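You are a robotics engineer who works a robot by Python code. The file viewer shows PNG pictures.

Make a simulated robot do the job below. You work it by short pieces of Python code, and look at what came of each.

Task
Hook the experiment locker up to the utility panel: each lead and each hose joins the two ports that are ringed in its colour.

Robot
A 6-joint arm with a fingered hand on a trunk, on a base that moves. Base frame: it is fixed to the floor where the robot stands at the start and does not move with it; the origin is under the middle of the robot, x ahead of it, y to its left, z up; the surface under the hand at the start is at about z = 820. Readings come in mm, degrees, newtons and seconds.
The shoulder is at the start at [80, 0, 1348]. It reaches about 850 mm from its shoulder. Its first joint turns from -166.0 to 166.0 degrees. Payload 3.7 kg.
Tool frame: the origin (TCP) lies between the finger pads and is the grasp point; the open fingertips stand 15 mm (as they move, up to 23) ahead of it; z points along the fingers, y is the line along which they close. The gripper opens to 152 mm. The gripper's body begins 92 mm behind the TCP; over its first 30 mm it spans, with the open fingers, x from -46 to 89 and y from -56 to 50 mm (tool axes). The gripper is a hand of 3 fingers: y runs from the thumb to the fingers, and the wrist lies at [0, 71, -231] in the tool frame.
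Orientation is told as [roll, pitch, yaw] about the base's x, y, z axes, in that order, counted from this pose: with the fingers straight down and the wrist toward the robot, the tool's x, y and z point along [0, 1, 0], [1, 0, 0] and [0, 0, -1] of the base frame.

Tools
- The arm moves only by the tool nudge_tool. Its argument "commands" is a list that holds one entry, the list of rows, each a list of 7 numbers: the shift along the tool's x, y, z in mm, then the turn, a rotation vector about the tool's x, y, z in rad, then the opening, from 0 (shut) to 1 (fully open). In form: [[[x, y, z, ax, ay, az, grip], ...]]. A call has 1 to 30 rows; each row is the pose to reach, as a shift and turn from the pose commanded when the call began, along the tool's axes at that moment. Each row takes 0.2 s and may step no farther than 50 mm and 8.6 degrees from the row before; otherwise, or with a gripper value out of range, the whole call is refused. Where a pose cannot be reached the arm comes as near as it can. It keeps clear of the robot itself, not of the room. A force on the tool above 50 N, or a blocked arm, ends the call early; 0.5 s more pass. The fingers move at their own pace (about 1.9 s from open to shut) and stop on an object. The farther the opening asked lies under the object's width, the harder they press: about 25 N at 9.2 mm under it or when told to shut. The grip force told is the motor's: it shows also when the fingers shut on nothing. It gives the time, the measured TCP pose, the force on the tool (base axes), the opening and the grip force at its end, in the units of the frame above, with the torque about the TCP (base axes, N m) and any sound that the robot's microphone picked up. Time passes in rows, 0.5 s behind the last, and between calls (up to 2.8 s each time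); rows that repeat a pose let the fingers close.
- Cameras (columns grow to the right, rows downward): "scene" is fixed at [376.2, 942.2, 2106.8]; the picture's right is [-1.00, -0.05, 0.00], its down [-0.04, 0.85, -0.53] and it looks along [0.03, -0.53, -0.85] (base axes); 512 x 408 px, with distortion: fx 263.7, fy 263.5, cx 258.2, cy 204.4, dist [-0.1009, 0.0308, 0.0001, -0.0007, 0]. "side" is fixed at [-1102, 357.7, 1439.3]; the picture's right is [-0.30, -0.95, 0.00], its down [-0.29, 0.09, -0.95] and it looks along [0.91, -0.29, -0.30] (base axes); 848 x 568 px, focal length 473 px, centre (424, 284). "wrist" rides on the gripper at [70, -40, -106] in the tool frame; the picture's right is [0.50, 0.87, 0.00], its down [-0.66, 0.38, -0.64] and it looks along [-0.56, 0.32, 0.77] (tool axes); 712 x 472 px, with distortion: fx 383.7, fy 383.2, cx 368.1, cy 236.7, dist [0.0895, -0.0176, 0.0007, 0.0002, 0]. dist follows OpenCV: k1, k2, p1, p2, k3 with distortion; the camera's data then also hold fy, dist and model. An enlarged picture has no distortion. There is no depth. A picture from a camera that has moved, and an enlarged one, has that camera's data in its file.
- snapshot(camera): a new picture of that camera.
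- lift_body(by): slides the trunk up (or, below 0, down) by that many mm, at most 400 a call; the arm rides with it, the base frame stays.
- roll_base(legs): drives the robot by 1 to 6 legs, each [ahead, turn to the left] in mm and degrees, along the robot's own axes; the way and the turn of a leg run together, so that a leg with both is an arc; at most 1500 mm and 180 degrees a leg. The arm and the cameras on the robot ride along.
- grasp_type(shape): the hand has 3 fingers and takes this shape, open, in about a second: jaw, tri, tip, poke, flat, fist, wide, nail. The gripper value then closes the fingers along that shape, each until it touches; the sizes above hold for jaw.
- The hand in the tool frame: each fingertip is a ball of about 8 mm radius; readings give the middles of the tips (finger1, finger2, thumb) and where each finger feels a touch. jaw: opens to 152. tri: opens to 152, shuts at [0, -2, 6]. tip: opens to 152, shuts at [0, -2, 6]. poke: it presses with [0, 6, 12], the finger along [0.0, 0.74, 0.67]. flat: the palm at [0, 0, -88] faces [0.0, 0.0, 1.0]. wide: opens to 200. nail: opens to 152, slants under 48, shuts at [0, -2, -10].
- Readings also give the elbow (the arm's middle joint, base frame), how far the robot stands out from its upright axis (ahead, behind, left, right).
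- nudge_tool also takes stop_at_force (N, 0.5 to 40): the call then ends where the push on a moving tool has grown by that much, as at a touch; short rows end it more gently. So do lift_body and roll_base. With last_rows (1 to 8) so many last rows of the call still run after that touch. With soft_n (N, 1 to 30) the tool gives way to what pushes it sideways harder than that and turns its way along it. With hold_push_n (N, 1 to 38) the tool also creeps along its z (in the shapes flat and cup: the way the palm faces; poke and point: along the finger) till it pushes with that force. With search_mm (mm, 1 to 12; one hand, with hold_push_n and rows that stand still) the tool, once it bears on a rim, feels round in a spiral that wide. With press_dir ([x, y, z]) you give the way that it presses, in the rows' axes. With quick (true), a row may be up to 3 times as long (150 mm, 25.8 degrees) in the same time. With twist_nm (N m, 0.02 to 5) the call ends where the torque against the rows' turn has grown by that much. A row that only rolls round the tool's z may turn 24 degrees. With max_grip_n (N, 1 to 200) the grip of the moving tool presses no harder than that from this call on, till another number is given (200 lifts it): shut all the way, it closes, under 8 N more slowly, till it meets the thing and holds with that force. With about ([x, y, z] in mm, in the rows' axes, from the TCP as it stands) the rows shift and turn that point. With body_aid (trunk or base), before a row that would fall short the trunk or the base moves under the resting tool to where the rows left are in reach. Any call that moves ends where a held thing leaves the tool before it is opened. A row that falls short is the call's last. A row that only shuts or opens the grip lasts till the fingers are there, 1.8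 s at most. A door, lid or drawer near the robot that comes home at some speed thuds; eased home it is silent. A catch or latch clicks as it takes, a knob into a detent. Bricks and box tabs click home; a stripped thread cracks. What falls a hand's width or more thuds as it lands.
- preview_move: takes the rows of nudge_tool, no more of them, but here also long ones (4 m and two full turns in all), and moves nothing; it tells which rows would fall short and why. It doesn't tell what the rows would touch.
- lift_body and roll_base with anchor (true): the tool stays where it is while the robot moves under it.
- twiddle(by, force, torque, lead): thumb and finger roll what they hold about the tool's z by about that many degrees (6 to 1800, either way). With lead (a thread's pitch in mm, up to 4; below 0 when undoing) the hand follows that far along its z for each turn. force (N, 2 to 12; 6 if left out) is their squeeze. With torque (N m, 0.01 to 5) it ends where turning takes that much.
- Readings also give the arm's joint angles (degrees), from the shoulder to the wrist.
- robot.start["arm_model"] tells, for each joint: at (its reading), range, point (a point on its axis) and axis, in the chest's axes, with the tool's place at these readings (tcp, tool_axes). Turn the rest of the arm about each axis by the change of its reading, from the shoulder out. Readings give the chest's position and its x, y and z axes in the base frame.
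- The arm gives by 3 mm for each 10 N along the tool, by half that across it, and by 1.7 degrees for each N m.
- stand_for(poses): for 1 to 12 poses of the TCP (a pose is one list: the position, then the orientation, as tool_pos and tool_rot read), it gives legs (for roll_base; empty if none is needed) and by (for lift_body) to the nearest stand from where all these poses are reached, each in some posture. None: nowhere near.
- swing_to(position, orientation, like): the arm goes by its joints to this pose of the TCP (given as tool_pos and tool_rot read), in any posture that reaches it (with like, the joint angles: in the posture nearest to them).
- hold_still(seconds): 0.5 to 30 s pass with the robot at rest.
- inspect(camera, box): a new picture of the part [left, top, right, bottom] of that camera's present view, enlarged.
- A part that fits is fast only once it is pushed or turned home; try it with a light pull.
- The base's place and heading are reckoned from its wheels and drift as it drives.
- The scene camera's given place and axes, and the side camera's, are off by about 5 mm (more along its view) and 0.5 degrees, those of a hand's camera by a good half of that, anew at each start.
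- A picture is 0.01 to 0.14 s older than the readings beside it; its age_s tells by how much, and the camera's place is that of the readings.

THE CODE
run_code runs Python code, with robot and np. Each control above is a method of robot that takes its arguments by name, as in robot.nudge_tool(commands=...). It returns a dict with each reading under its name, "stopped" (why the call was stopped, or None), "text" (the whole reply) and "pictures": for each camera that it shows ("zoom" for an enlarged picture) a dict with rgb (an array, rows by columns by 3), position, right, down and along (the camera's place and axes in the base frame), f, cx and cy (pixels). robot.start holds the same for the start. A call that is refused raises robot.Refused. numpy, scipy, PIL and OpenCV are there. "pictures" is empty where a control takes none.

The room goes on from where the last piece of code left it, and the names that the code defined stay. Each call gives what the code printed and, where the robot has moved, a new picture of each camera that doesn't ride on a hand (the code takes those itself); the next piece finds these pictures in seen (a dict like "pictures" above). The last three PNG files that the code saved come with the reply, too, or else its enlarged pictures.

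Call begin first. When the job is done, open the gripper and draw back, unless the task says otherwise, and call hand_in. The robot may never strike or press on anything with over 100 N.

Request:
begin()

```text
The code runs in /workdir/runs/start0.
time_s: 0.0
tool_pos: [429.0, 417.9, 988.8]
tool_rot: [0.0, 0.0, 0.0]
contact_force: [0.2, 0.2, 0.8]
ft_torque: [0.0, 0.01, 0.02]
gripper_width: 151.9
grip_force: 0.1
shape: jaw
fingertips: [[73.1, 42.4, 6.6], [-73.2, 41.2, 5.7], [-0.2, -83.8, 5.9]]
joint angles: [-44.9, 69.7, 0.0, 17.8, 30.0, -114.9, 51.1]
elbow: [314.9, 236.5, 1259.5]
trunk travel left (down, up): [-708.0, 132.0]
robot x, y, heading: [-1.4, 1.4, -0.0]
stands out: [561.0, 268.0, 514.0, 304.0]
chest position: [-0.8, -0.0, 1351.5]
chest axes: [[1.0, 0.0, 0.0001], [0.0, 1.0, 0.0001], [-0.0001, -0.0001, 1.0]]
at 0 s; pictures: scene, side
```

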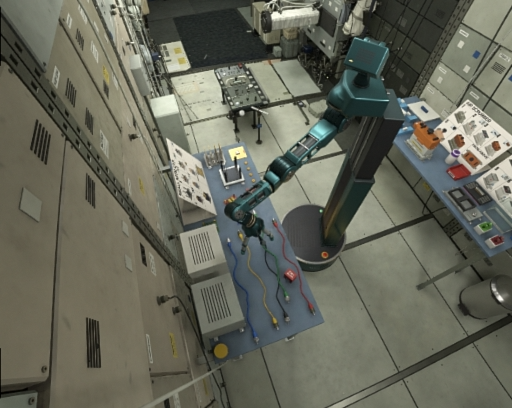

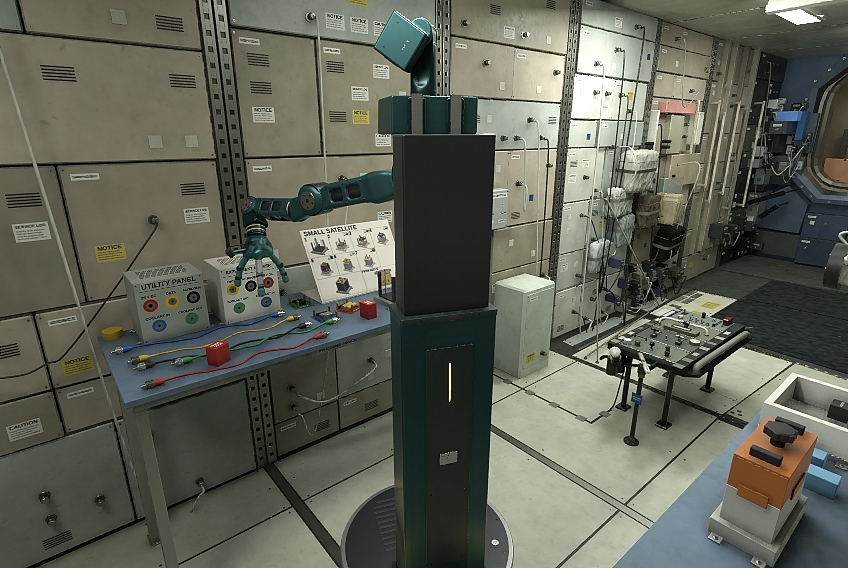

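```python
from PIL import Image
import json
print({k:v for k,v in robot.start.items() if k not in ('pictures','text')})
def save(p,name):
    Image.fromarray(np.asarray(p['rgb']).astype(np.uint8)).save(name)
r=robot.inspect(camera='side',box=[90,240,350,410]); z1=r['pictures']['zoom']; save(z1,'a.png'); print({k:v for k,v in z1.items() if k!='rgb'}, z1['rgb'].shape)
r=robot.inspect(camera='scene',box=[170,200,340,370]); z2=r['pictures']['zoom']; save(z2,'b.png'); print({k:v for k,v in z2.items() if k!='rgb'}, z2['rgb'].shape)
r=robot.snapshot(camera='wrist'); w=r['pictures']['wrist']; save(w,'c.png'); print({k:v for k,v in w.items() if k!='rgb'})
print(r['text'])
```

```text
{'stopped': None, 'time_s': 0.0, 'tool_pos': [429.0, 417.9, 988.8], 'tool_rot': [0.0, 0.0, 0.0], 'contact_force': [0.2, 0.2, 0.8], 'ft_torque': [0.0, 0.01, 0.02], 'gripper_width': 151.9, 'grip_force': 0.1, 'shape': 'jaw', 'fingertips': [[73.1, 42.4, 6.6], [-73.2, 41.2, 5.7], [-0.2, -83.8, 5.9]], 'joint angles': [-44.9, 69.7, 0.0, 17.8, 30.0, -114.9, 51.1], 'elbow': [314.9, 236.5, 1259.5], 'trunk travel left (down, up)': [-708.0, 132.0], 'robot x, y, heading': [-1.4, 1.4, -0.0], 'stands out': [561.0, 268.0, 514.0, 304.0], 'chest position': [-0.8, -0.0, 1351.5], 'chest axes': [[1.0, 0.0, 0.0001], [0.0, 1.0, 0.0001], [-0.0001, -0.0001, 1.0]], 'arm_model': {'at': [-44.94, 69.66, 0.0, 17.82, 30.03, -114.88, 51.07], 'range': [[-164.0, 164.0], [-66.0, 124.0], [0.0, 0.0], [2.0, 147.0], [-164.0, 164.0], [-115.0, 55.0], [-172.0, 172.0]], 'point': [[80.2, 0.1, 94.3], [80.2, 0.1, -3.9], [148.1, 67.9, -39.5], [315.3, 234.7, -89.7], [373.4, 292.7, -128.4], [499.3, 418.3, -136.3], [454.3, 418.3, -189.9]], 'axis': [[-0.0001, -0.0001, -1.0], [0.7063, -0.7079, 0.0], [0.0, 0.0, 0.0], [0.7063, -0.7079, 0.0], [0.7072, 0.7056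, -0.044], [0.5959, -0.6284, -0.5001], [-0.6427, 0.0001, -0.7661]], 'slides': [False, False, False, False, False, False, False], 'tcp': [428.6, 418.3, -366.8], 'tool_axes': [[0.0001, 1.0, 0.0001], [1.0, -0.0001, 0.0001], [0.0001, 0.0001, -1.0]]}}
{'position': array([-1102. ,   357.7,  1439.3]), 'right': array([-0.304 , -0.9527,  0.    ]), 'down': array([-0.2857,  0.0912, -0.954 ]), 'along': array([ 0.9088, -0.29  , -0.2999]), 'f': 1542.7, 'cx': 1089.4, 'cy': 150.3, 'age_s': 0.126} (568, 848, 3)
{'position': array([ 376.2,  942.2, 2106.8]), 'right': array([-0.9988, -0.0484,  0.    ]), 'down': array([-0.041 ,  0.8454, -0.5326]), 'along': array([ 0.0258, -0.532 , -0.8464]), 'f': 606.2, 'cx': 263.4, 'cy': 10.1, 'age_s': 0.087} (410, 512, 3)
{'position': array([ 388.7,  488.9, 1095.9]), 'right': array([8.660e-01, 5.002e-01, 1.000e-04]), 'down': array([ 0.3823, -0.662 ,  0.6446]), 'along': array([ 0.3225, -0.5582, -0.7645]), 'f': 383.7, 'cx': 368.1, 'cy': 236.7, 'fy': 383.2, 'dist': array([ 0.0895, -0.0176,  0.0007,  0.0002,  0.    ]), 'model': 'radial', 'age_s': 0.02}
taken
at 0 s; pictures: a.png, b.png, c.png
```

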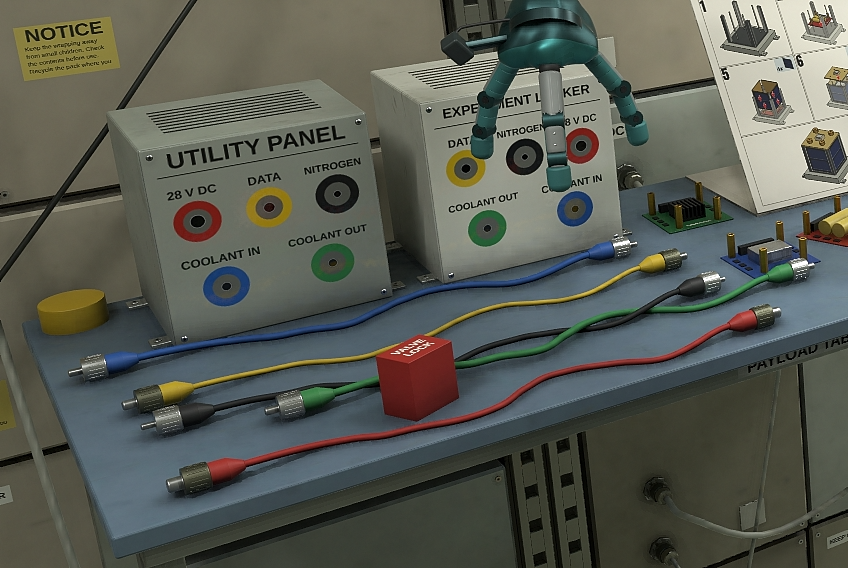

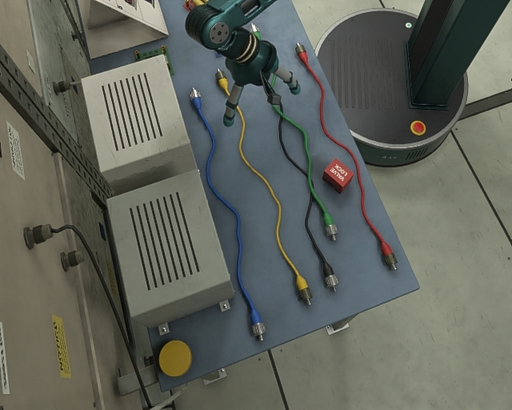

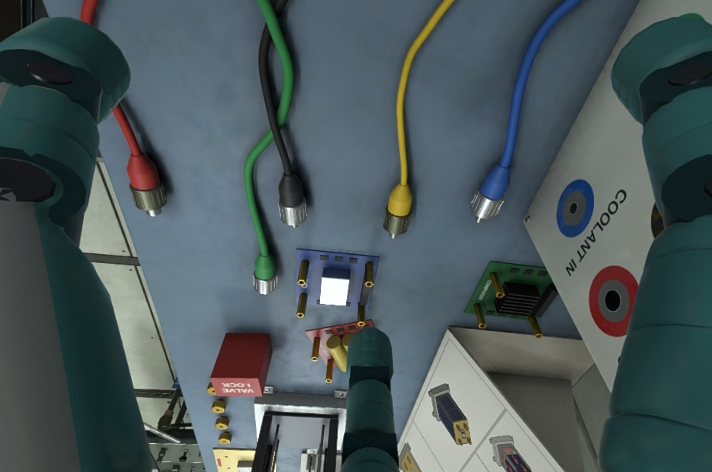

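```python
r=robot.inspect(camera='side',box=[125,260,215,345]); z1=r['pictures']['zoom']; save(z1,'a.png'); zsU=z1
r=robot.inspect(camera='side',box=[205,250,295,330]); z2=r['pictures']['zoom']; save(z2,'b.png'); zsL=z2
r=robot.inspect(camera='side',box=[105,335,205,400]); z3=r['pictures']['zoom']; save(z3,'c.png'); zsP=z3
```

```text
at 0 s; pictures: a.png, b.png, c.png
```

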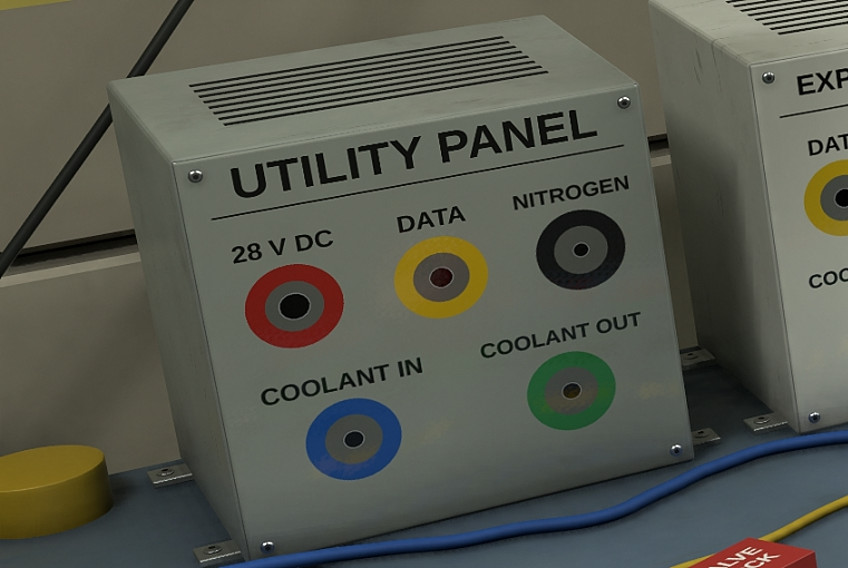

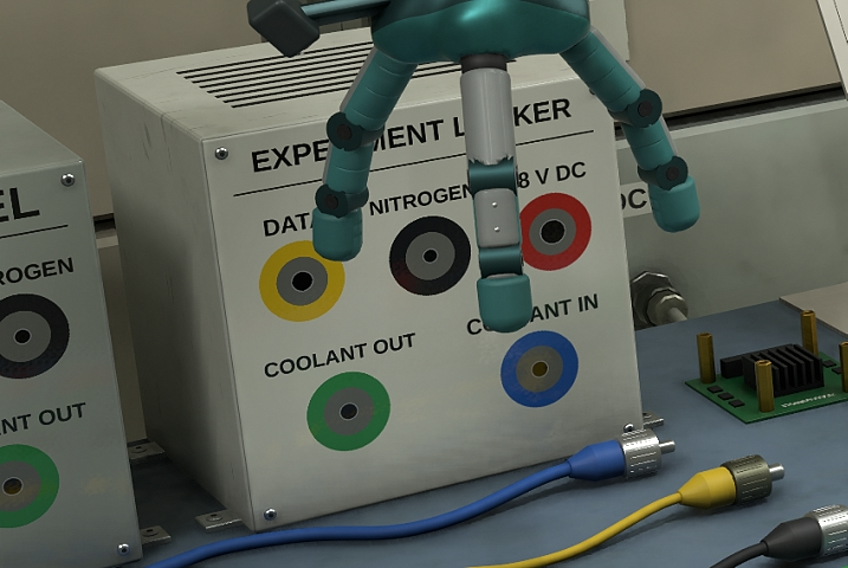

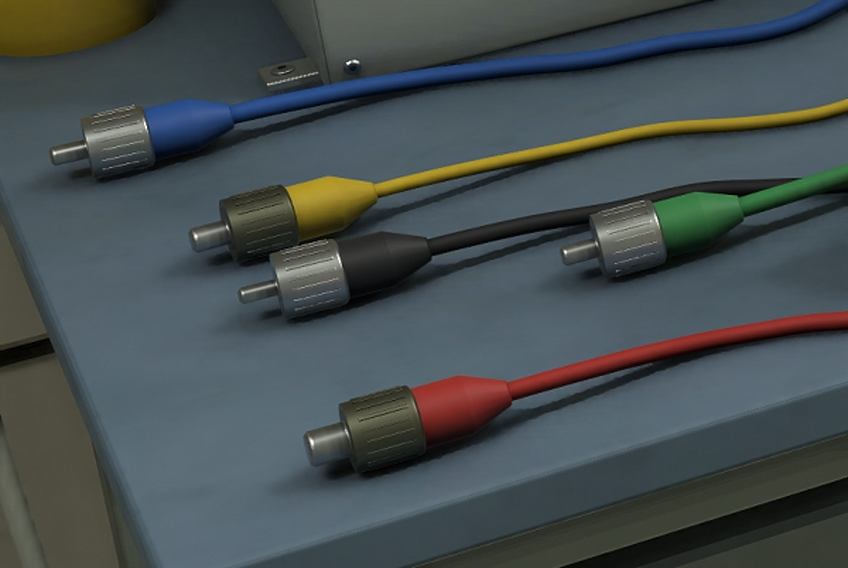

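```python
r=robot.inspect(camera='wrist',box=[230,150,430,300]); save(r['pictures']['zoom'],'a.png')
r=robot.inspect(camera='wrist',box=[450,140,690,350]); save(r['pictures']['zoom'],'b.png')
r=robot.inspect(camera='wrist',box=[100,140,200,230]); save(r['pictures']['zoom'],'c.png')
```

```text
at 0 s; pictures: a.png, b.png, c.png
```

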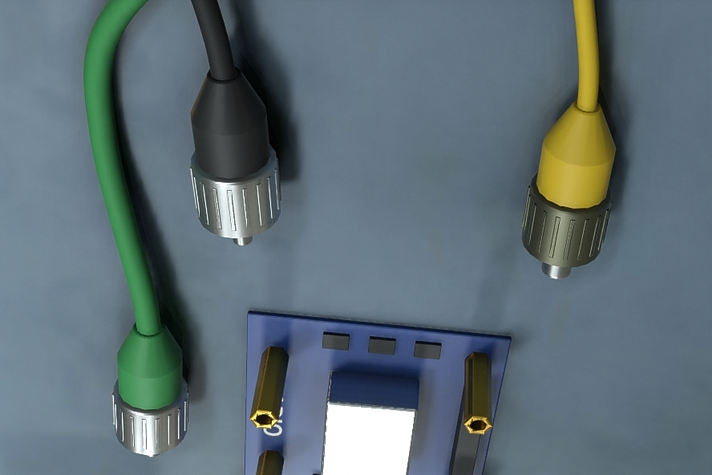

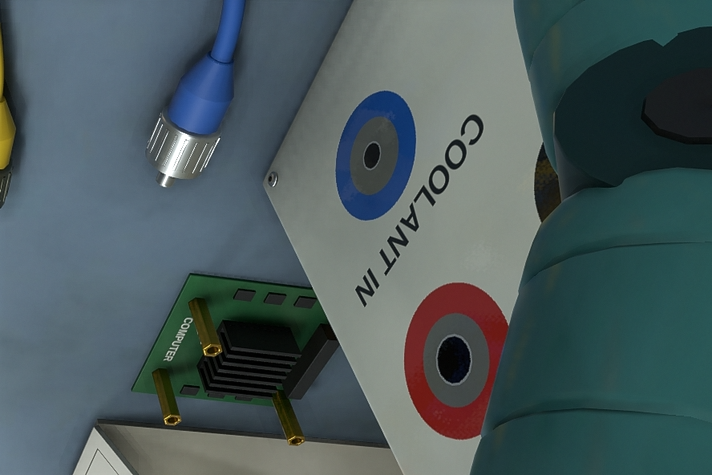

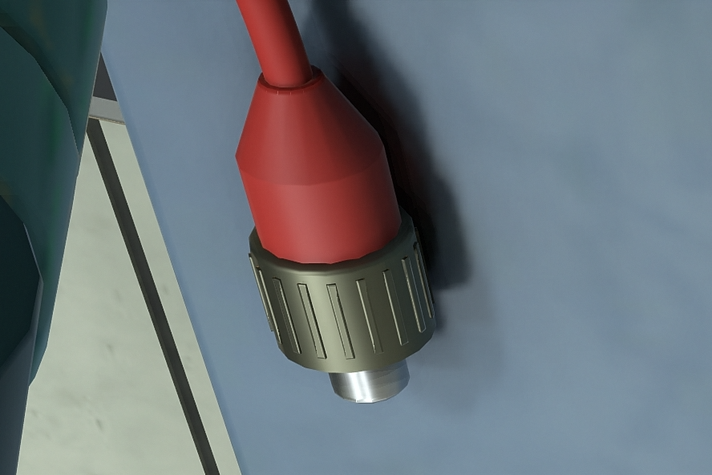

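```python
import cv2
from scipy.spatial.transform import Rotation as Rot
np.set_printoptions(precision=2,suppress=True,linewidth=160)
def ray(p,u,v):
    f=p['f']; fy=p.get('fy',f)
    if p.get('dist') is not None:
        K=np.array([[f,0,p['cx']],[0,fy,p['cy']],[0,0,1.]])
        x,y=cv2.undistortPointsIter(np.array([[[u,v]]],float),K,np.array(p['dist'],float),None,None,(3,50,1e-9))[0,0]
    else:
        x,y=(u-p['cx'])/f,(v-p['cy'])/fy
    d=x*np.array(p['right'])+y*np.array(p['down'])+np.array(p['along'])
    return np.array(p['position'],float),d/np.linalg.norm(d)
def proj(p,X):
    X=np.atleast_2d(X)-np.array(p['position'])
    c=np.stack([X@p['right'],X@p['down'],X@p['along']],1)
    x=c[:,0]/c[:,2]; y=c[:,1]/c[:,2]
    if p.get('dist') is not None:
        k1,k2,p1,p2,k3=p['dist']; r2=x*x+y*y; k=1+k1*r2+k2*r2**2+k3*r2**3
        x,y=x*k+2*p1*x*y+p2*(r2+2*x*x), y*k+p1*(r2+2*y*y)+2*p2*x*y
    return np.stack([p['f']*x+p['cx'],p.get('fy',p['f'])*y+p['cy']],1)
def onz(p,u,v,z):
    o,d=ray(p,u,v); return o+d*(z-o[2])/d[2]
def onplane(p,u,v,P0,n):
    o,d=ray(p,u,v); return o+d*((P0-o)@n)/(d@n)
def tri(obs):
    A=np.zeros((3,3));b=np.zeros(3);rs=[]
    for p,u,v in obs:
        o,d=ray(p,u,v); M=np.eye(3)-np.outer(d,d); A+=M;b+=M@o; rs.append((o,M))
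    X=np.linalg.solve(A,b)
    return X,np.array([np.linalg.norm(M@(X-o)) for o,M in rs])
r=robot.inspect(camera='side',box=[90,240,350,410]); s0=r['pictures']['zoom']
r=robot.inspect(camera='scene',box=[170,200,340,370]); c0=r['pictures']['zoom']
w0=w
pts={'blueL_tip':[(s0,69,374),(c0,262,340)],'yelL_tip':[(s0,123,406),(c0,309,305)],'blkL_tip':[(s0,141,427),(c0,335,292)],'grnL_tip':[(s0,266,411),(c0,335,242)],'redL_tip':[(s0,167,486),(c0,394,269)],
'blueR_tip':[(s0,637,244),(c0,194,88),(w0,477,221)],'yelR_tip':[(s0,687,256),(c0,219,69),(w0,393,238)],'redR_tip':[(s0,780,312),(c0,297,43),(w0,153,215)],
'tablecorner':[(s0,113,541),(c0,420,289)],'U_topleft':[(s0,138,149),(c0,232,291)],'U_topright':[(s0,364,112),(c0,199,170)],'L_topleft':[(s0,421,107),(c0,187,143)],
'U_backleft':[(s0,108,112),(c0,131,325)],
'L_blue':[(s0,575,209),(w0,573,208)],'L_red':[(s0,581,146),(w0,613,300)],'Lbotright':[(s0,623,236),(w0,524,222)]}
for k,o in pts.items(): print(k,*tri(o))
print(onz(c0,420,289,820),onz(c0,162,390,820),onz(c0,290,0,820))
```

```text
blueL_tip [384.74 855.73 828.31] [6. 6.]
yelL_tip [298.04 792.54 828.29] [6.12 6.12]
blkL_tip [248.2  767.47 828.95] [6.14 6.14]
grnL_tip [247.03 673.93 828.85] [7.64 7.64]
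redL_tip [131.54 721.87 829.35] [4.78 4.78]
blueR_tip [569.33 354.87 828.93] [5.85 5.61 5.48]
yelR_tip [516.49 303.11 828.37] [4.34 5.99 5.27]
redR_tip [330.6  224.06 828.29] [2.94 3.75 0.93]
tablecorner [ 81.25 751.5  814.91] [6.94 6.94]
U_topleft [ 439.    790.69 1015.83] [14.57 14.57]
U_topright [ 511.49  600.51 1016.26] [5.79 5.79]
L_topleft [ 539.76  549.93 1009.93] [4.27 4.27]
U_backleft [ 596.79  850.65 1013.85] [12.02 12.02]
L_blue [604.39 414.05 863.47] [3.57 3.57]
L_red [618.17 399.19 931.8 ] [1.55 1.55]
Lbotright [621.45 367.11 819.01] [4.75 4.75]
[ 80.17 758.8  820.  ] [558.48 948.63 820.  ] [349.55  99.92 820.  ]
at 0 s; pictures: 011_zoom.png, 012_zoom.png
```

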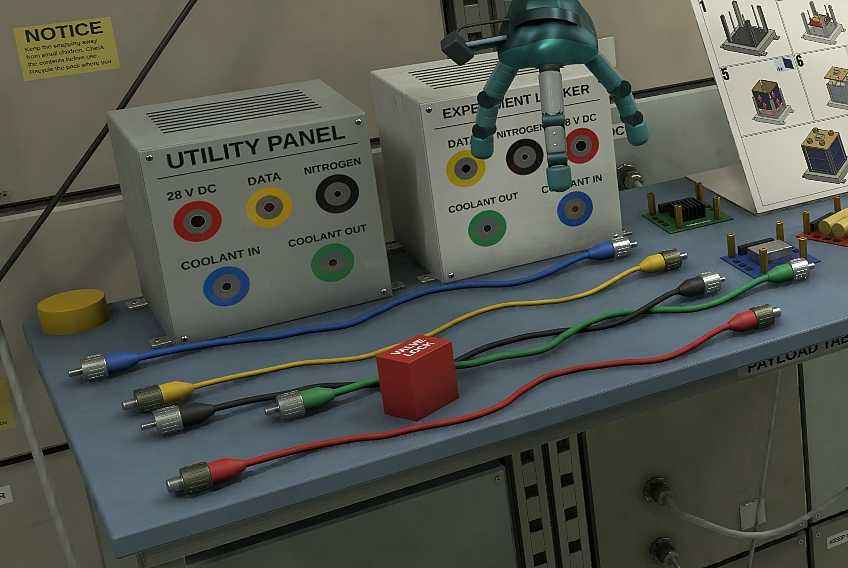

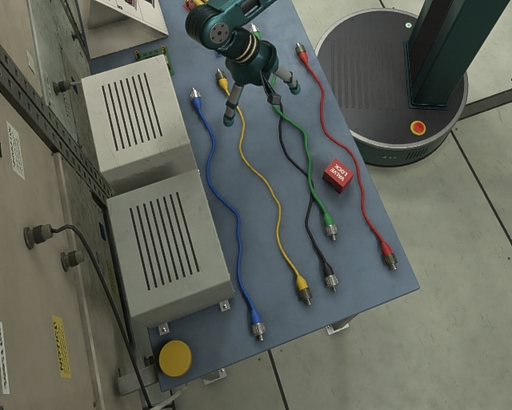

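```python
import time
def still(g,n=1,**kw):
    return robot.nudge_tool(commands=[[[0,0,0,0,0,0,g]]*n],**kw)
ims=[]
for g in [0.6,0.4,0.3,0.25,0.2,0.15,0.1]:
    r=still(g,2); print(g,r['gripper_width'],r['fingertips'],r['time_s'])
    if g in (0.3,0.15):
        ims.append(robot.inspect(camera='side',box=[205,200,325,320])['pictures']['zoom'])
print(r['text']); print(r['pictures'].keys())
save(ims[0],'a.png'); save(ims[1],'b.png'); save(robot.snapshot(camera='wrist')['pictures']['wrist'],'c.png')
```

```text
0.6 91.6 [[45.3, 26.8, 6.8], [-45.4, 26.9, 6.7], [-0.1, -54.0, 7.2]] 2.1
0.4 61.1 [[33.1, 19.0, 5.1], [-32.5, 18.1, 6.1], [0.4, -39.4, 5.3]] 3.7
0.3 44.4 [[25.9, 14.5, 5.9], [-26.5, 15.5, 6.4], [0.5, -31.0, 6.0]] 5.0
0.25 37.2 [[22.9, 14.4, 6.6], [-22.8, 13.6, 5.8], [-0.6, -26.9, 5.1]] 6.2
0.2 30.6 [[20.4, 12.2, 6.1], [-20.2, 12.4, 6.3], [-0.1, -22.9, 5.8]] 7.4
0.15 22.4 [[16.2, 8.7, 6.2], [-16.0, 8.7, 5.9], [0.3, -19.9, 5.8]] 8.8
0.1 15.6 [[13.2, 8.4, 6.5], [-13.4, 7.6, 6.1], [-0.4, -15.6, 6.5]] 10.1
time_s: 10.1
tool_pos: [429.4, 418.3, 992.0]
tool_rot: [0.0, 0.0, 0.0]
contact_force: [0.6, 0.4, -0.3]
mean force: [-0.06, 0.03, -0.01]
ft_torque: [0.0, -0.01, -0.02]
gripper_width: 15.6
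grip_force: 0.1
shape: jaw
fingertips: [[13.2, 8.4, 6.5], [-13.4, 7.6, 6.1], [-0.4, -15.6, 6.5]]
joint angles: [-44.9, 69.9, 0.0, 17.9, 30.1, -115.2, 51.2]
elbow: [313.9, 234.5, 1263.4]
joints allow a turn about the tool's z of: [0.0, 0.0]
trunk travel left (down, up): [-708.0, 132.0]
robot x, y, heading: [-1.4, 1.4, -0.0]
stands out: [562.0, 268.0, 514.0, 304.0]
chest position: [-0.7, -0.0, 1351.5]
chest axes: [[1.0, 0.0, 0.0001], [0.0, 1.0, 0.0001], [-0.0001, -0.0001, 1.0]]
dict_keys([])
at 10 s; pictures: scene, side, a.png, b.png, c.png
```

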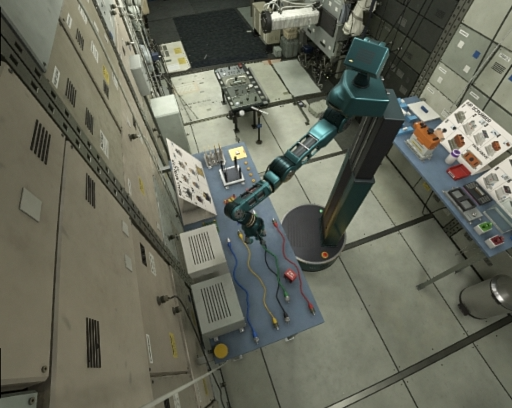

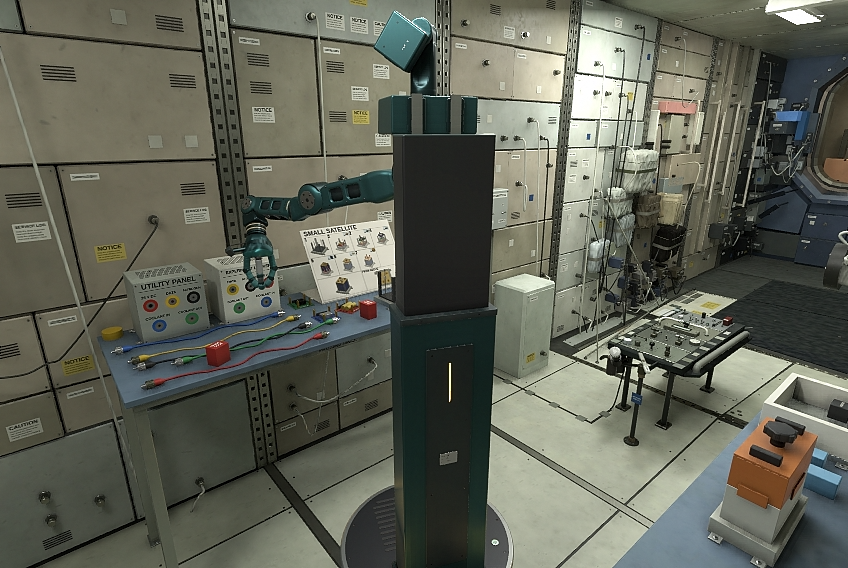

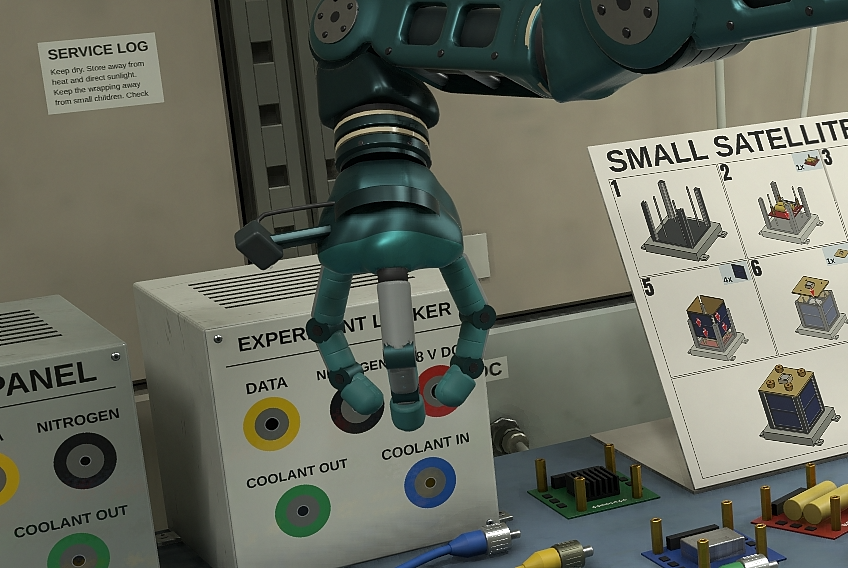

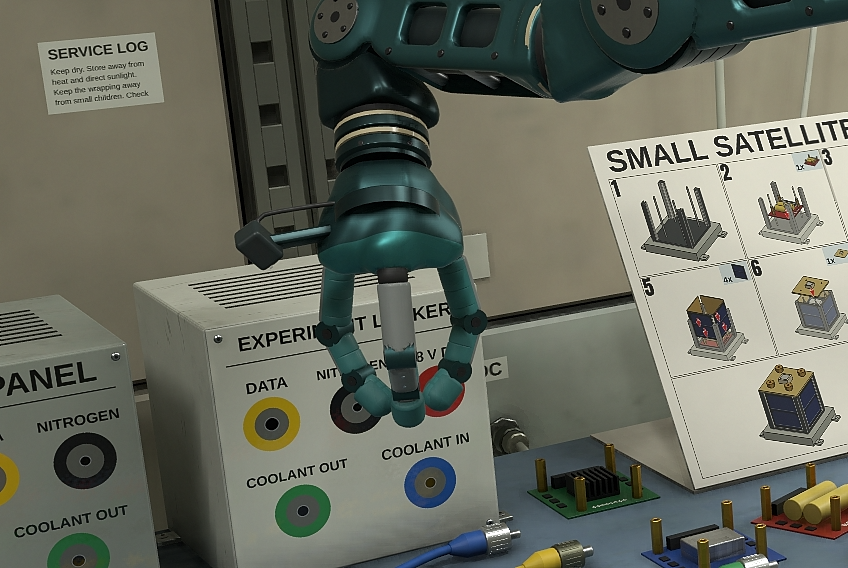

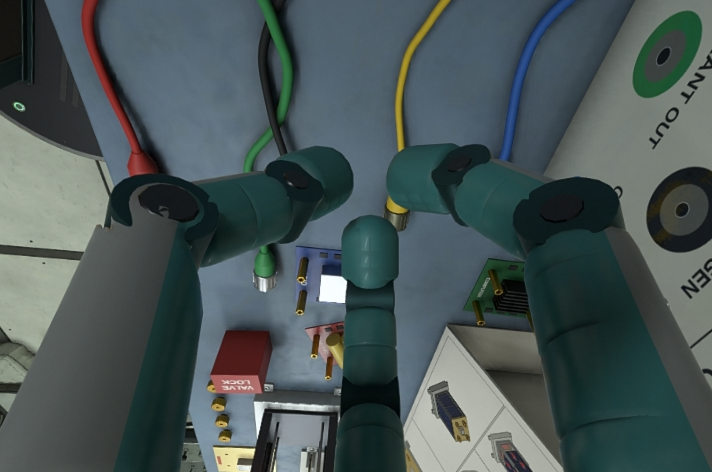

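```python
ims=[]
for sh in ['tip','nail','tri']:
    r=robot.grasp_type(shape=sh); print(sh,r['gripper_width'],r['fingertips'],r['stopped'])
    for g in [0.3,0.2,0.13,0.05,0]:
        r=still(g,2); print(g,r['gripper_width'],r['fingertips'],r['grip_force'],r['time_s'])
        if g==0.13:
            ims.append(robot.inspect(camera='side',box=[225,225,305,305])['pictures']['zoom'])
for i,n in enumerate('abc'): save(ims[i],n+'.png')
```

```text
tip 141.9 [[71.9, 40.9, 6.6], [-70.5, 41.0, 6.9], [-0.1, -82.8, 5.8]] None
0.3 44.8 [[25.0, 14.9, 6.7], [-26.6, 15.7, 6.5], [-0.1, -31.2, 6.3]] 0.1 13.7
0.2 29.7 [[20.7, 11.1, 6.9], [-19.4, 10.8, 5.7], [-0.3, -23.7, 6.5]] 0.1 14.9
0.13 19.9 [[14.3, 8.6, 5.7], [-14.9, 9.5, 5.8], [-0.1, -19.1, 5.7]] 0.1 15.8
0.05 6.1 [[9.0, 5.1, 5.7], [-9.3, 5.8, 5.8], [-0.4, -12.1, 6.3]] 0.1 17.3
0 0.1 [[4.3, 3.2, 6.2], [-4.8, 2.9, 6.1], [0.5, -5.7, 5.0]] 25.1 18.5
nail 143.1 [[68.4, 38.0, 8.3], [-68.2, 39.6, 8.3], [0.4, -79.7, 8.8]] None
0.3 46.8 [[26.7, 14.8, -9.9], [-27.1, 15.0, -9.9], [0.3, -31.0, -10.1]] 0.1 22.4
0.2 29.9 [[19.5, 12.2, -10.3], [-19.5, 10.9, -10.2], [-0.2, -24.0, -10.5]] 0.1 23.7
0.13 19.9 [[16.2, 9.1, -10.1], [-15.9, 8.8, -10.4], [0.4, -18.4, -9.9]] 0.2 24.9
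0.05 7.0 [[9.8, 5.6, -9.9], [-9.8, 6.2, -9.9], [0.0, -12.4, -9.8]] 0.0 26.2
0 0.2 [[6.0, 3.2, -9.2], [-6.6, 3.0, -9.3], [0.0, -6.0, -10.2]] 24.6 27.4
tri 143.8 [[69.8, 40.3, 6.4], [-70.3, 39.8, 7.0], [-0.4, -81.4, 7.5]] None
0.3 46.7 [[26.8, 15.3, 7.3], [-26.7, 14.3, 5.6], [-0.6, -32.3, 6.6]] 0.0 31.1
0.2 30.8 [[20.5, 12.6, 7.0], [-21.1, 11.5, 6.8], [-0.2, -23.8, 5.7]] 0.0 32.5
0.13 17.6 [[15.4, 8.9, 6.2], [-14.7, 9.0, 6.1], [0.4, -17.6, 7.3]] 0.1 33.7
0.05 6.9 [[9.2, 6.5, 5.8], [-10.6, 7.0, 6.6], [0.0, -12.5, 6.0]] 0.0 34.8
0 0.0 [[6.4, 3.8, 6.5], [-4.9, 3.4, 5.6], [-0.2, -6.0, 6.4]] 25.0 36.0
at 36 s; pictures: scene, side, a.png, b.png, c.png
```

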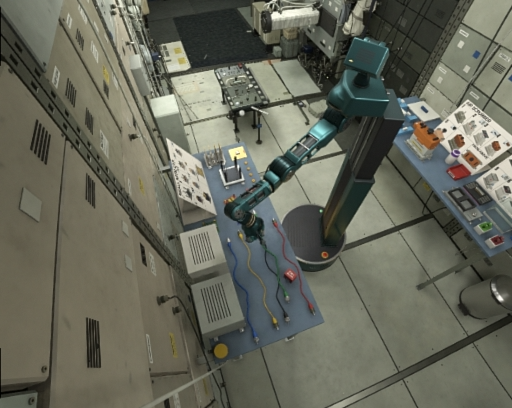

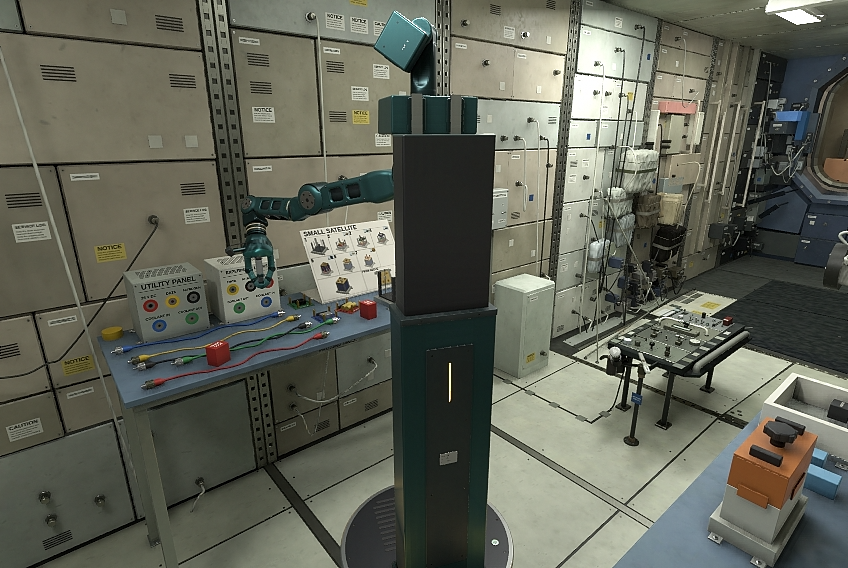

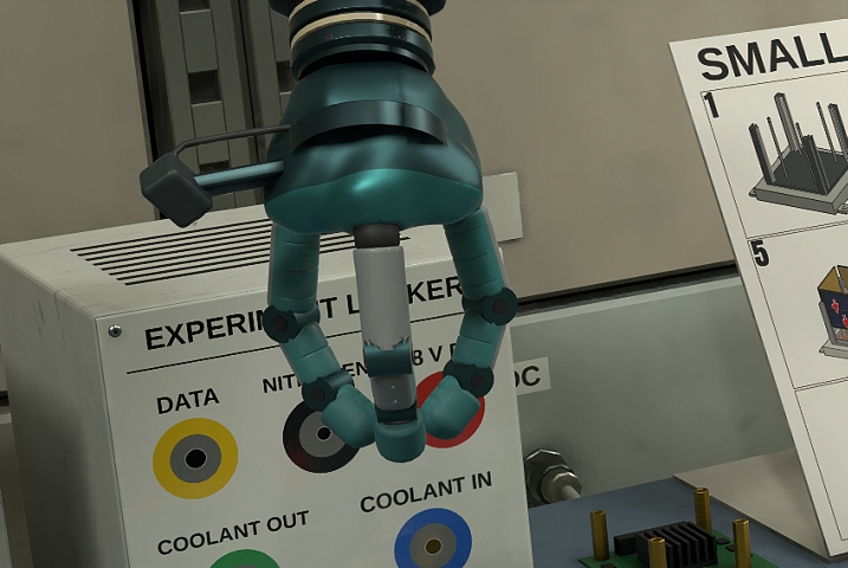

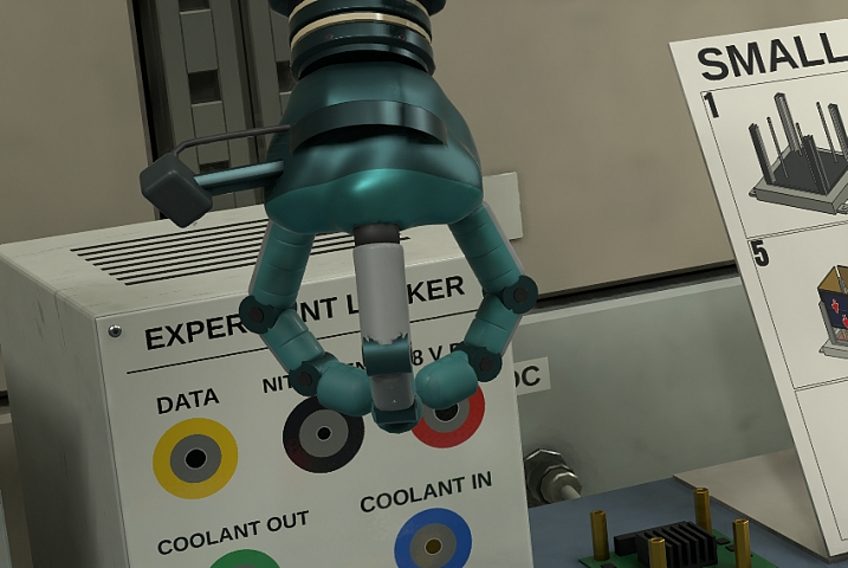

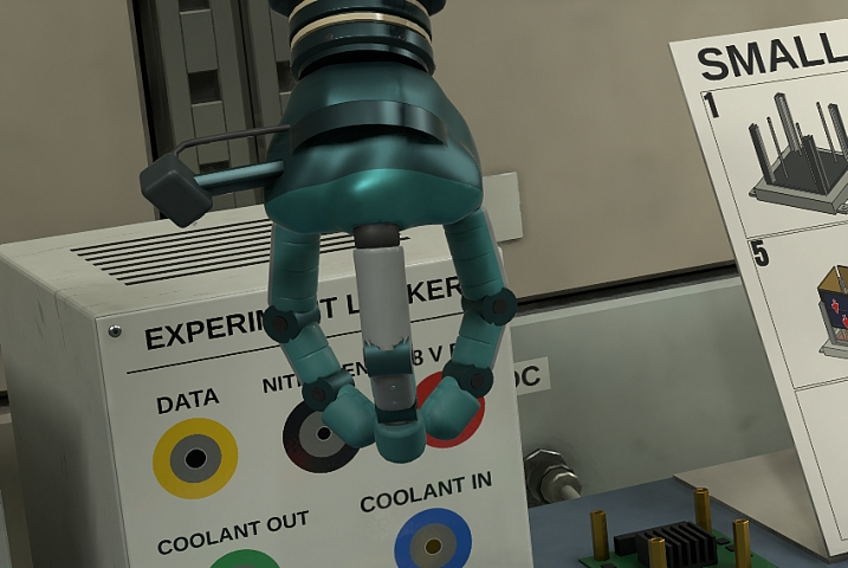

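```python
r=robot.grasp_type(shape='jaw')
AM=robot.start['arm_model']
AT=np.array(AM['at']); RNG=np.array(AM['range']); PT=np.array(AM['point']); AX=np.array(AM['axis'])
R0=np.array([[0,1,0],[1,0,0],[0,0,-1.]]).T
TCP0=np.array(AM['tcp']); TA=np.array(AM['tool_axes']).T
def rpy2R(rpy): return Rot.from_euler('xyz',rpy,degrees=True).as_matrix()@R0
def R2rpy(R): return Rot.from_matrix(R@R0.T).as_euler('xyz',degrees=True)
def rotv(ax,deg):
    ax=np.array(ax,float); return Rot.from_rotvec(ax/np.linalg.norm(ax)*np.radians(deg)).as_matrix()
JI=[0,1,3,4,5,6]
def fk(q,full=False):
    R=np.eye(3);p=np.zeros(3);pts=[];axs=[]
    for i in JI:
        pts.append(R@PT[i]+p);axs.append(R@AX[i])
        Ri=rotv(AX[i],q[i]-AT[i]); p=p+R@(PT[i]-Ri@PT[i]); R=R@Ri
    if full: return R@TCP0+p,R@TA,np.array(pts),np.array(axs)
    return R@TCP0+p,R@TA
def ik(P,R,q0,it=60,lim=True):
    q=np.array(q0,float)
    for k in range(it):
        p,Rc,pts,axs=fk(q,True)
        e=np.r_[P-p,200*Rot.from_matrix(R@Rc.T).as_rotvec()]
        if np.linalg.norm(e)<0.05: break
        J=np.r_[np.cross(axs,p-pts).T,200*axs.T]
        dq=np.degrees(np.linalg.solve(J.T@J+25*np.eye(6),J.T@e))
        m=np.abs(dq).max()
        if m>20: dq*=20/m
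        q[JI]+=dq
        if lim: q=np.clip(q,RNG[:,0],RNG[:,1])
    return q,np.linalg.norm(e)
def iks(P,R):
    out=[]
    a=-np.degrees(np.arctan2(P[1],P[0]-80))
    for j5 in (-120,-40,40,120):
        for j6 in (-70,30):
            for j7 in (-90,90):
                q,e=ik(P,R,[a,60,0,70,j5,j6,j7],it=40)
                if e<0.5 and not any(np.abs(q-o).max()<2 for o in out): out.append(q)
    return out
TH=22.0
N=np.array([np.cos(np.radians(TH)),np.sin(np.radians(TH)),0]);T=np.array([-N[1],N[0],0]);Z=np.array([0,0,1.])
def W(n,t,z): return n*N+t*T+z*Z
def NT(X): X=np.array(X); return np.stack([X@N,X@T,X@Z],-1)
def graspR(a,alpha,top=30):
    # a: plug direction; alpha tilt; top: azimuth (tool xy) of the finger which is on top
    a=np.array(a,float);a/=np.linalg.norm(a); up=Z-a*(a@Z); up/=np.linalg.norm(up)
    al=np.radians(alpha); z=np.cos(al)*a-np.sin(al)*up; u=np.sin(al)*a+np.cos(al)*up
    x=rotv(z,-top)@u; return np.stack([x,np.cross(z,x),z],1)
def tochest(P,R,base):
    bx,by,h,cz=base; Rb=rotv(Z,h); return Rb.T@(P-np.array([bx,by,cz])),Rb.T@R
poses={'insU_blue':(W(690,515,870),N),'insL_blue':(W(690,155,870),N),'insU_red':(W(690,530,935),N),'insL_red':(W(690,145,935),N),
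'yelL':(W(573,590,835),T),'redL':(W(392,590,835),T),'yelR':(W(592,120,835),-T),'redR':(W(390,115,835),-T)}
for base in [(30,210,22,1230)]:
  for top in (30,-90):
    print(base,top)
    for k,(P,a) in poses.items():
        print(' ',k,[np.round(q).astype(int).tolist() for q in iks(*tochest(P,graspR(a,35,top),base))])
```

```text
(30, 210, 22, 1230) 30
  insU_blue [[-39, 27, 0, 92, 9, -74, 83]]
  insL_blue [[15, 14, 0, 113, 42, -101, 46]]
  insU_red [[-40, 33, 0, 96, 8, -84, 86]]
  insL_red [[17, 21, 0, 119, 45, -111, 54]]
  yelL [[-28, 39, 0, 61, 46, -114, -5]]
  redL []
  yelR [[-17, 13, 0, 105, -36, -89, 141]]
  redR [[-35, -17, 0, 139, -44, -101, 151]]
(30, 210, 22, 1230) -90
  insU_blue [[-50, 23, 0, 78, -87, -50, -101], [-50, 23, 0, 78, 93, 50, 79]]
  insL_blue [[6, -3, 0, 114, -159, 17, -19], [6, -3, 0, 114, 21, -17, 161]]
  insU_red [[-52, 27, 0, 86, -78, -53, -115], [-52, 27, 0, 86, 102, 53, 65]]
  insL_red [[8, 1, 0, 124, 15, -31, 167]]
  yelL [[-25, 22, 0, 72, 93, -65, 93]]
  redL [[-41, -4, 0, 108, -95, 49, -77], [-41, -4, 0, 108, 85, -49, 103]]
  yelR [[-22, 25, 0, 68, -97, -112, -95]]
  redR []
at 37 s; pictures: scene, side
```

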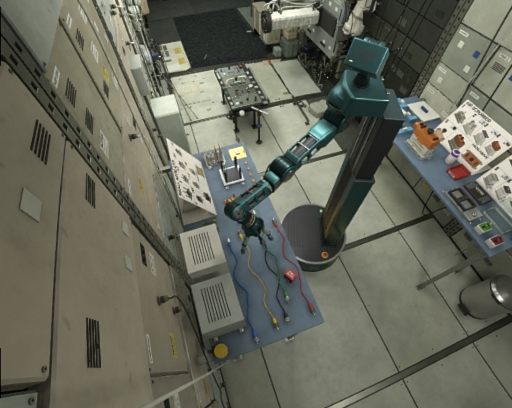

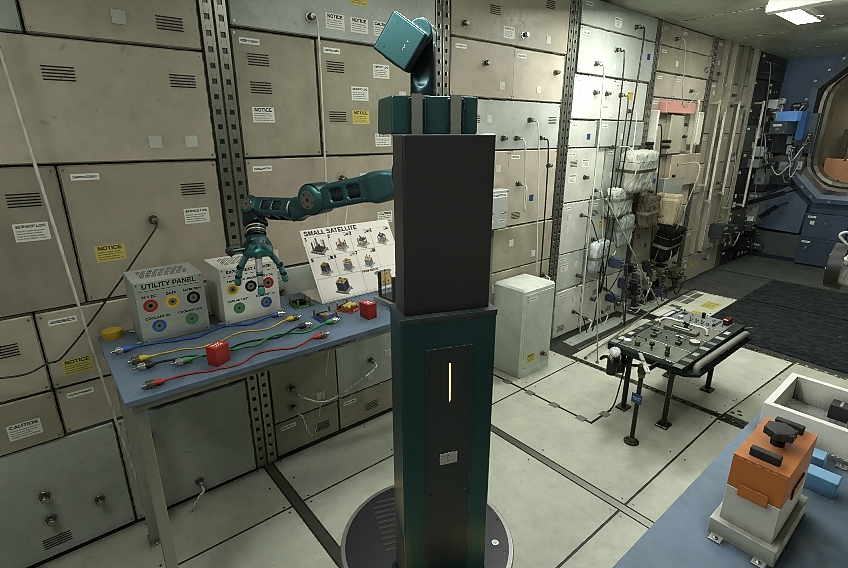

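```python
def margin(q): return min((q-RNG[:,0])[JI].min(),(RNG[:,1]-q)[JI].min())
def ik1(P,R,base,seed=None):
    Pc,Rc=tochest(P,R,base)
    if seed is None: seed=[-np.degrees(np.arctan2(Pc[1],Pc[0]-80)),25,0,90,0,-85,70]
    return ik(Pc,Rc,seed,lim=True)
res=[]
for bn in (-50,0,50,100):
  for bt in (0,100,180,260):
    for cz in (1250,1300,1350,1400):
        b=W(bn,bt,0); base=(b[0],b[1],22,cz); ms=[]
        for k,(P,a) in poses.items():
            q,e=ik1(P,graspR(a,35,30),base); ms.append(margin(q) if e<0.5 else -e)
        res.append((min(ms),bn,bt,cz,np.round(ms)))
res.sort(key=lambda x:-x[0])
for x in res[:15]: print(x)
```

```text
(np.float64(8.382613847971186), 100, 180, 1300, array([55., 26., 44., 15., 16.,  8., 22., 10.]))
(np.float64(6.52424439993608), 100, 260, 1350, array([58., 27., 47., 17., 15.,  7., 27., 22.]))
(np.float64(1.4666617977450471), 100, 180, 1250, array([45., 18., 35.,  7.,  5.,  1., 28., 13.]))
(np.float64(-2.8700556746691057), 100, 100, 1250, array([54., 24., 44., 12., -3., 11., 19.,  6.]))
(np.float64(-5.352008421552785), 100, 260, 1300, array([48., 20., 37., 10.,  3., -5., 33., 19.]))
(np.float64(-8.68224740307626), 50, 180, 1250, array([50., 22., 40., 12., -9.,  0., 27., 19.]))
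(np.float64(-13.124878493965934), 50, 260, 1300, array([ 52.,  25.,  41.,  15.,  -1., -13.,  32.,  25.]))
(np.float64(-16.966315823072485), 100, 180, 1350, array([ 66.,  34.,  53.,  22., -17.,  16.,  15.,   2.]))
(np.float64(-19.208930468916424), 100, 260, 1400, array([ 68.,  35.,  57.,  24., -19.,  15.,  19.,  14.]))
(np.float64(-27.498696748892435), 100, 100, 1300, array([ 58.,  33.,  53.,  21., -27.,  18.,  12.,   0.]))
(np.float64(-29.211035429464417), 50, 180, 1300, array([ 60.,  30.,  49.,  19., -29.,   7.,  21.,  16.]))
(np.float64(-29.334973339286567), 50, 260, 1350, array([ 62.,  32.,  50.,  22., -29.,   5.,  25.,  26.]))
(np.float64(-42.15538102756927), 50, 100, 1250, array([ 52.,  27.,  51.,  16., -42.,  10.,  18.,  11.]))
(np.float64(-44.639033272277125), 100, 180, 1400, array([ 52.,  42.,  64.,  30., -45.,  24.,   6., -21.]))
(np.float64(-45.456049749983215), 100, 260, 1250, array([ 39.,  12.,  28.,   3., -29., -45.,  35.,   9.]))
at 37 s; pictures: none, as the robot has not moved
```

```python
from scipy.spatial.transform import Slerp
S={'g':1.0,'r':None}
def upd(r):
    if 'tool_pos' in r: S['r']=r
    return r
def pose():
    r=S['r']; return np.array(r['tool_pos'],float),rpy2R(r['tool_rot'])
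def brief(r=None):
    r=r or S['r']
    print('t',r['time_s'],'NT',NT(r['tool_pos']),'rot',r['tool_rot'],'F',NT(r.get('mean force',r['contact_force'])),'Tq',NT(r['ft_torque']),'w',r['gripper_width'],'gf',r['grip_force'],'q',r['joint angles'],'stop',r['stopped'])
    ex=[k for k in r if k not in KNOWN]
    for k in ex: print('   ',k,':',r[k])
KNOWN={'stopped','time_s','tool_pos','tool_rot','contact_force','mean force','ft_torque','gripper_width','grip_force','shape','fingertips','joint angles','elbow',"joints allow a turn about the tool's z of",'trunk travel left (down, up)','robot x, y, heading','stands out','chest position','chest axes','text','pictures'}
def path(P0,Ra,wps,mm,deg):
    out=[]
    for P1,R1 in wps:
        if R1 is None: R1=Ra
        rv=Rot.from_matrix(R1@Ra.T).as_rotvec()
        n=int(max(1,np.ceil(np.linalg.norm(P1-P0)/mm),np.ceil(np.degrees(np.linalg.norm(rv))/deg)))
        for i in range(1,n+1):
            out.append((P0+(P1-P0)*i/n,Rot.from_rotvec(rv*i/n).as_matrix()@Ra))
        P0,Ra=P1,R1
    return out
def chest():
    r=S['r']; return np.array(r['chest position'],float),np.array(r['chest axes'],float).T
def checkpath(ps,verbose=True):
    c,Rc=chest(); q=np.array(S['r']['joint angles'],float); worst=999; we=0; qs=[]
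    for P,R in ps:
        qn,e=ik(Rc.T@(P-c),Rc.T@R,q); worst=min(worst,margin(qn)); we=max(we,e); q=qn; qs.append(q)
    if verbose: print('path: rows',len(ps),'margin %.1f err %.1f'%(worst,we),'end q',np.round(q))
    return worst,we,qs
def rows_for(ps,P0,Ra,g):
    return [[*map(float,Ra.T@(P-P0)),*map(float,Rot.from_matrix(Ra.T@R).as_rotvec()),float(g)] for P,R in ps]
def go(wps,g=None,mm=25,deg=5,settle=1,force=False,quiet=False,**kw):
    if g is not None: S['g']=g
    P0,Ra=pose(); ps=path(P0,Ra,wps,mm,deg)
    w,e,_=checkpath(ps,verbose=False)
    if e>2 and not force: checkpath(ps); raise RuntimeError('path not reachable')
    ps=ps+[ps[-1]]*settle
    while ps:
        ch,ps=ps[:30],ps[30:]
        r=upd(robot.nudge_tool(commands=[rows_for(ch,P0,Ra,S['g'])],**kw))
        if r['stopped']: break
        P0,Ra=ch[-1]
    if not quiet: brief(r)
    return r
def rel(dP,g=None,dR=None,**kw):
    P0,Ra=pose(); return go([(P0+np.array(dP,float),Ra if dR is None else dR@Ra)],g=g,**kw)
def grip(g,n=2,**kw):
    S['g']=g; r=upd(still(g,n,**kw)); brief(r); print('   tips',r['fingertips']); return r
def snap(cam='wrist',name=None):
    p=robot.snapshot(camera=cam)['pictures'][cam]
    if name: save(p,name)
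    return p
def zoom(cam,box,name=None):
    p=robot.inspect(camera=cam,box=[int(round(b)) for b in box])['pictures']['zoom']
    if name: save(p,name)
    return p
grip(0.35)
upd(robot.lift_body(by=110)); brief()
P,R=pose()
go([(np.array([300,280,1110.]),rotv([1,-1,0],15)@R)])
print(S['r']['text'])
```

```text
t 39.9 NT [554.83 226.98 992.  ] rot [0.0, 0.0, 0.0] F [0.13 0.03 0.08] Tq [ 0.03 -0.    0.02] w 52.3 gf 0.1 q [-44.9, 69.9, 0.0, 17.9, 30.1, -115.2, 51.2] stop None
   tips [[29.4, 16.3, 6.2], [-29.5, 16.4, 5.2], [0.7, -35.0, 5.3]]
t 41.7 NT [ 554.33  227.62 1101.4 ] rot [0.0, 0.0, 0.0] F [-1.15 -0.18  0.7 ] Tq [ 0.02 -0.01  0.04] w 52.3 gf 0.1 q [-45.0, 69.7, 0.0, 18.3, 30.1, -115.3, 51.3] stop None
path: rows 8 margin 0.0 err 198.9 end q [ -38.   27.    0.  124.   69. -115.   96.]
Traceback (most recent call last):
  File "code9", line 63, in <module>
    go([(np.array([300,280,1110.]),rotv([1,-1,0],15)@R)])
    ~~^^^^^^^^^^^^^^^^^^^^^^^^^^^^^^^^^^^^^^^^^^^^^^^^^^^
  File "code9", line 39, in go
    if e>2 and not force: checkpath(ps); raise RuntimeError('path not reachable')
                                         ^^^^^^^^^^^^^^^^^^^^^^^^^^^^^^^^^^^^^^^^
RuntimeError: path not reachable
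at 42 s; pictures: scene, side
```

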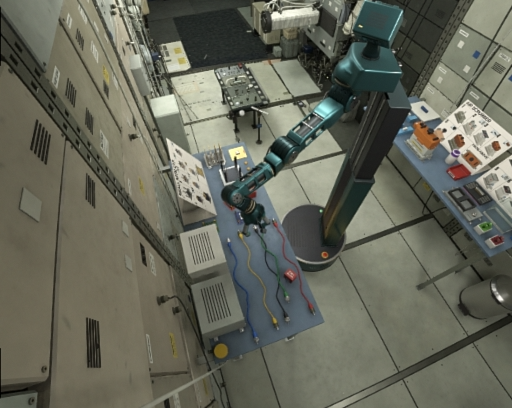

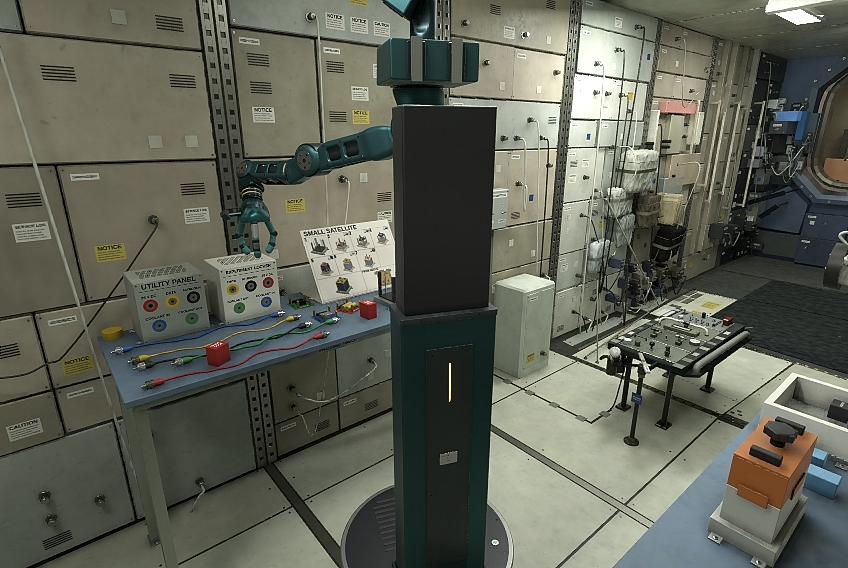

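```python
def jpath(q1,q0=None,mm=30,deg=6):
    c,Rc=chest(); q0=np.array(S['r']['joint angles'],float) if q0 is None else np.array(q0,float); q1=np.array(q1,float)
    for n in range(1,200):
        ps=[]
        for i in range(n+1):
            p,R=fk(q0+(q1-q0)*i/n); ps.append((Rc@p+c,Rc@R))
        if all(np.linalg.norm(a[0]-b[0])<mm and np.degrees(Rot.from_matrix(a[1].T@b[1]).magnitude())<deg for a,b in zip(ps,ps[1:])): return ps
ps=jpath([0,30,0,105,10,-95,75])
print(pose()[0],ps[0][0])
for P,R in ps[::2]: print(NT(P),R2rpy(R),NT(P+R@[0,71,-231]))
```

```text
[ 428.7  418.7 1101.4] [ 428.08  419.53 1097.68]
[ 554.07  228.62 1097.68] [ 0.02 -0.06  0.09] [ 619.7   202.12 1328.75]
[ 593.59  189.07 1090.74] [ 1.8  -5.67 -7.04] [ 631.89  159.5  1327.51]
[ 627.2   144.34 1087.15] [  4.15 -11.01 -14.63] [ 637.86  115.6  1326.87]
[ 654.04   95.3  1086.9 ] [  7.13 -15.99 -22.75] [ 637.47   71.35 1326.8 ]
[ 673.34   42.94 1089.88] [ 10.81 -20.53 -31.47] [ 630.74   27.68 1327.27]
[ 684.54  -11.62 1095.99] [ 15.23 -24.52 -40.84] [ 617.81  -14.5  1328.24]
[ 687.22  -67.14 1105.06] [ 20.41 -27.83 -50.87] [ 598.97  -54.28 1329.67]
[ 681.19 -122.33 1116.92] [ 26.29 -30.34 -61.51] [ 574.62  -90.84 1331.52]
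[ 666.46 -175.86 1131.34] [ 32.77 -31.93 -72.64] [ 545.28 -123.41 1333.75]
[ 643.26 -226.42 1148.1 ] [ 39.62 -32.53 -84.04] [ 511.6  -151.28 1336.31]
[ 612.04 -272.71 1166.94] [ 46.59 -32.09 -95.45] [ 474.29 -173.88 1339.16]
at 42 s; pictures: none, as the robot has not moved
```

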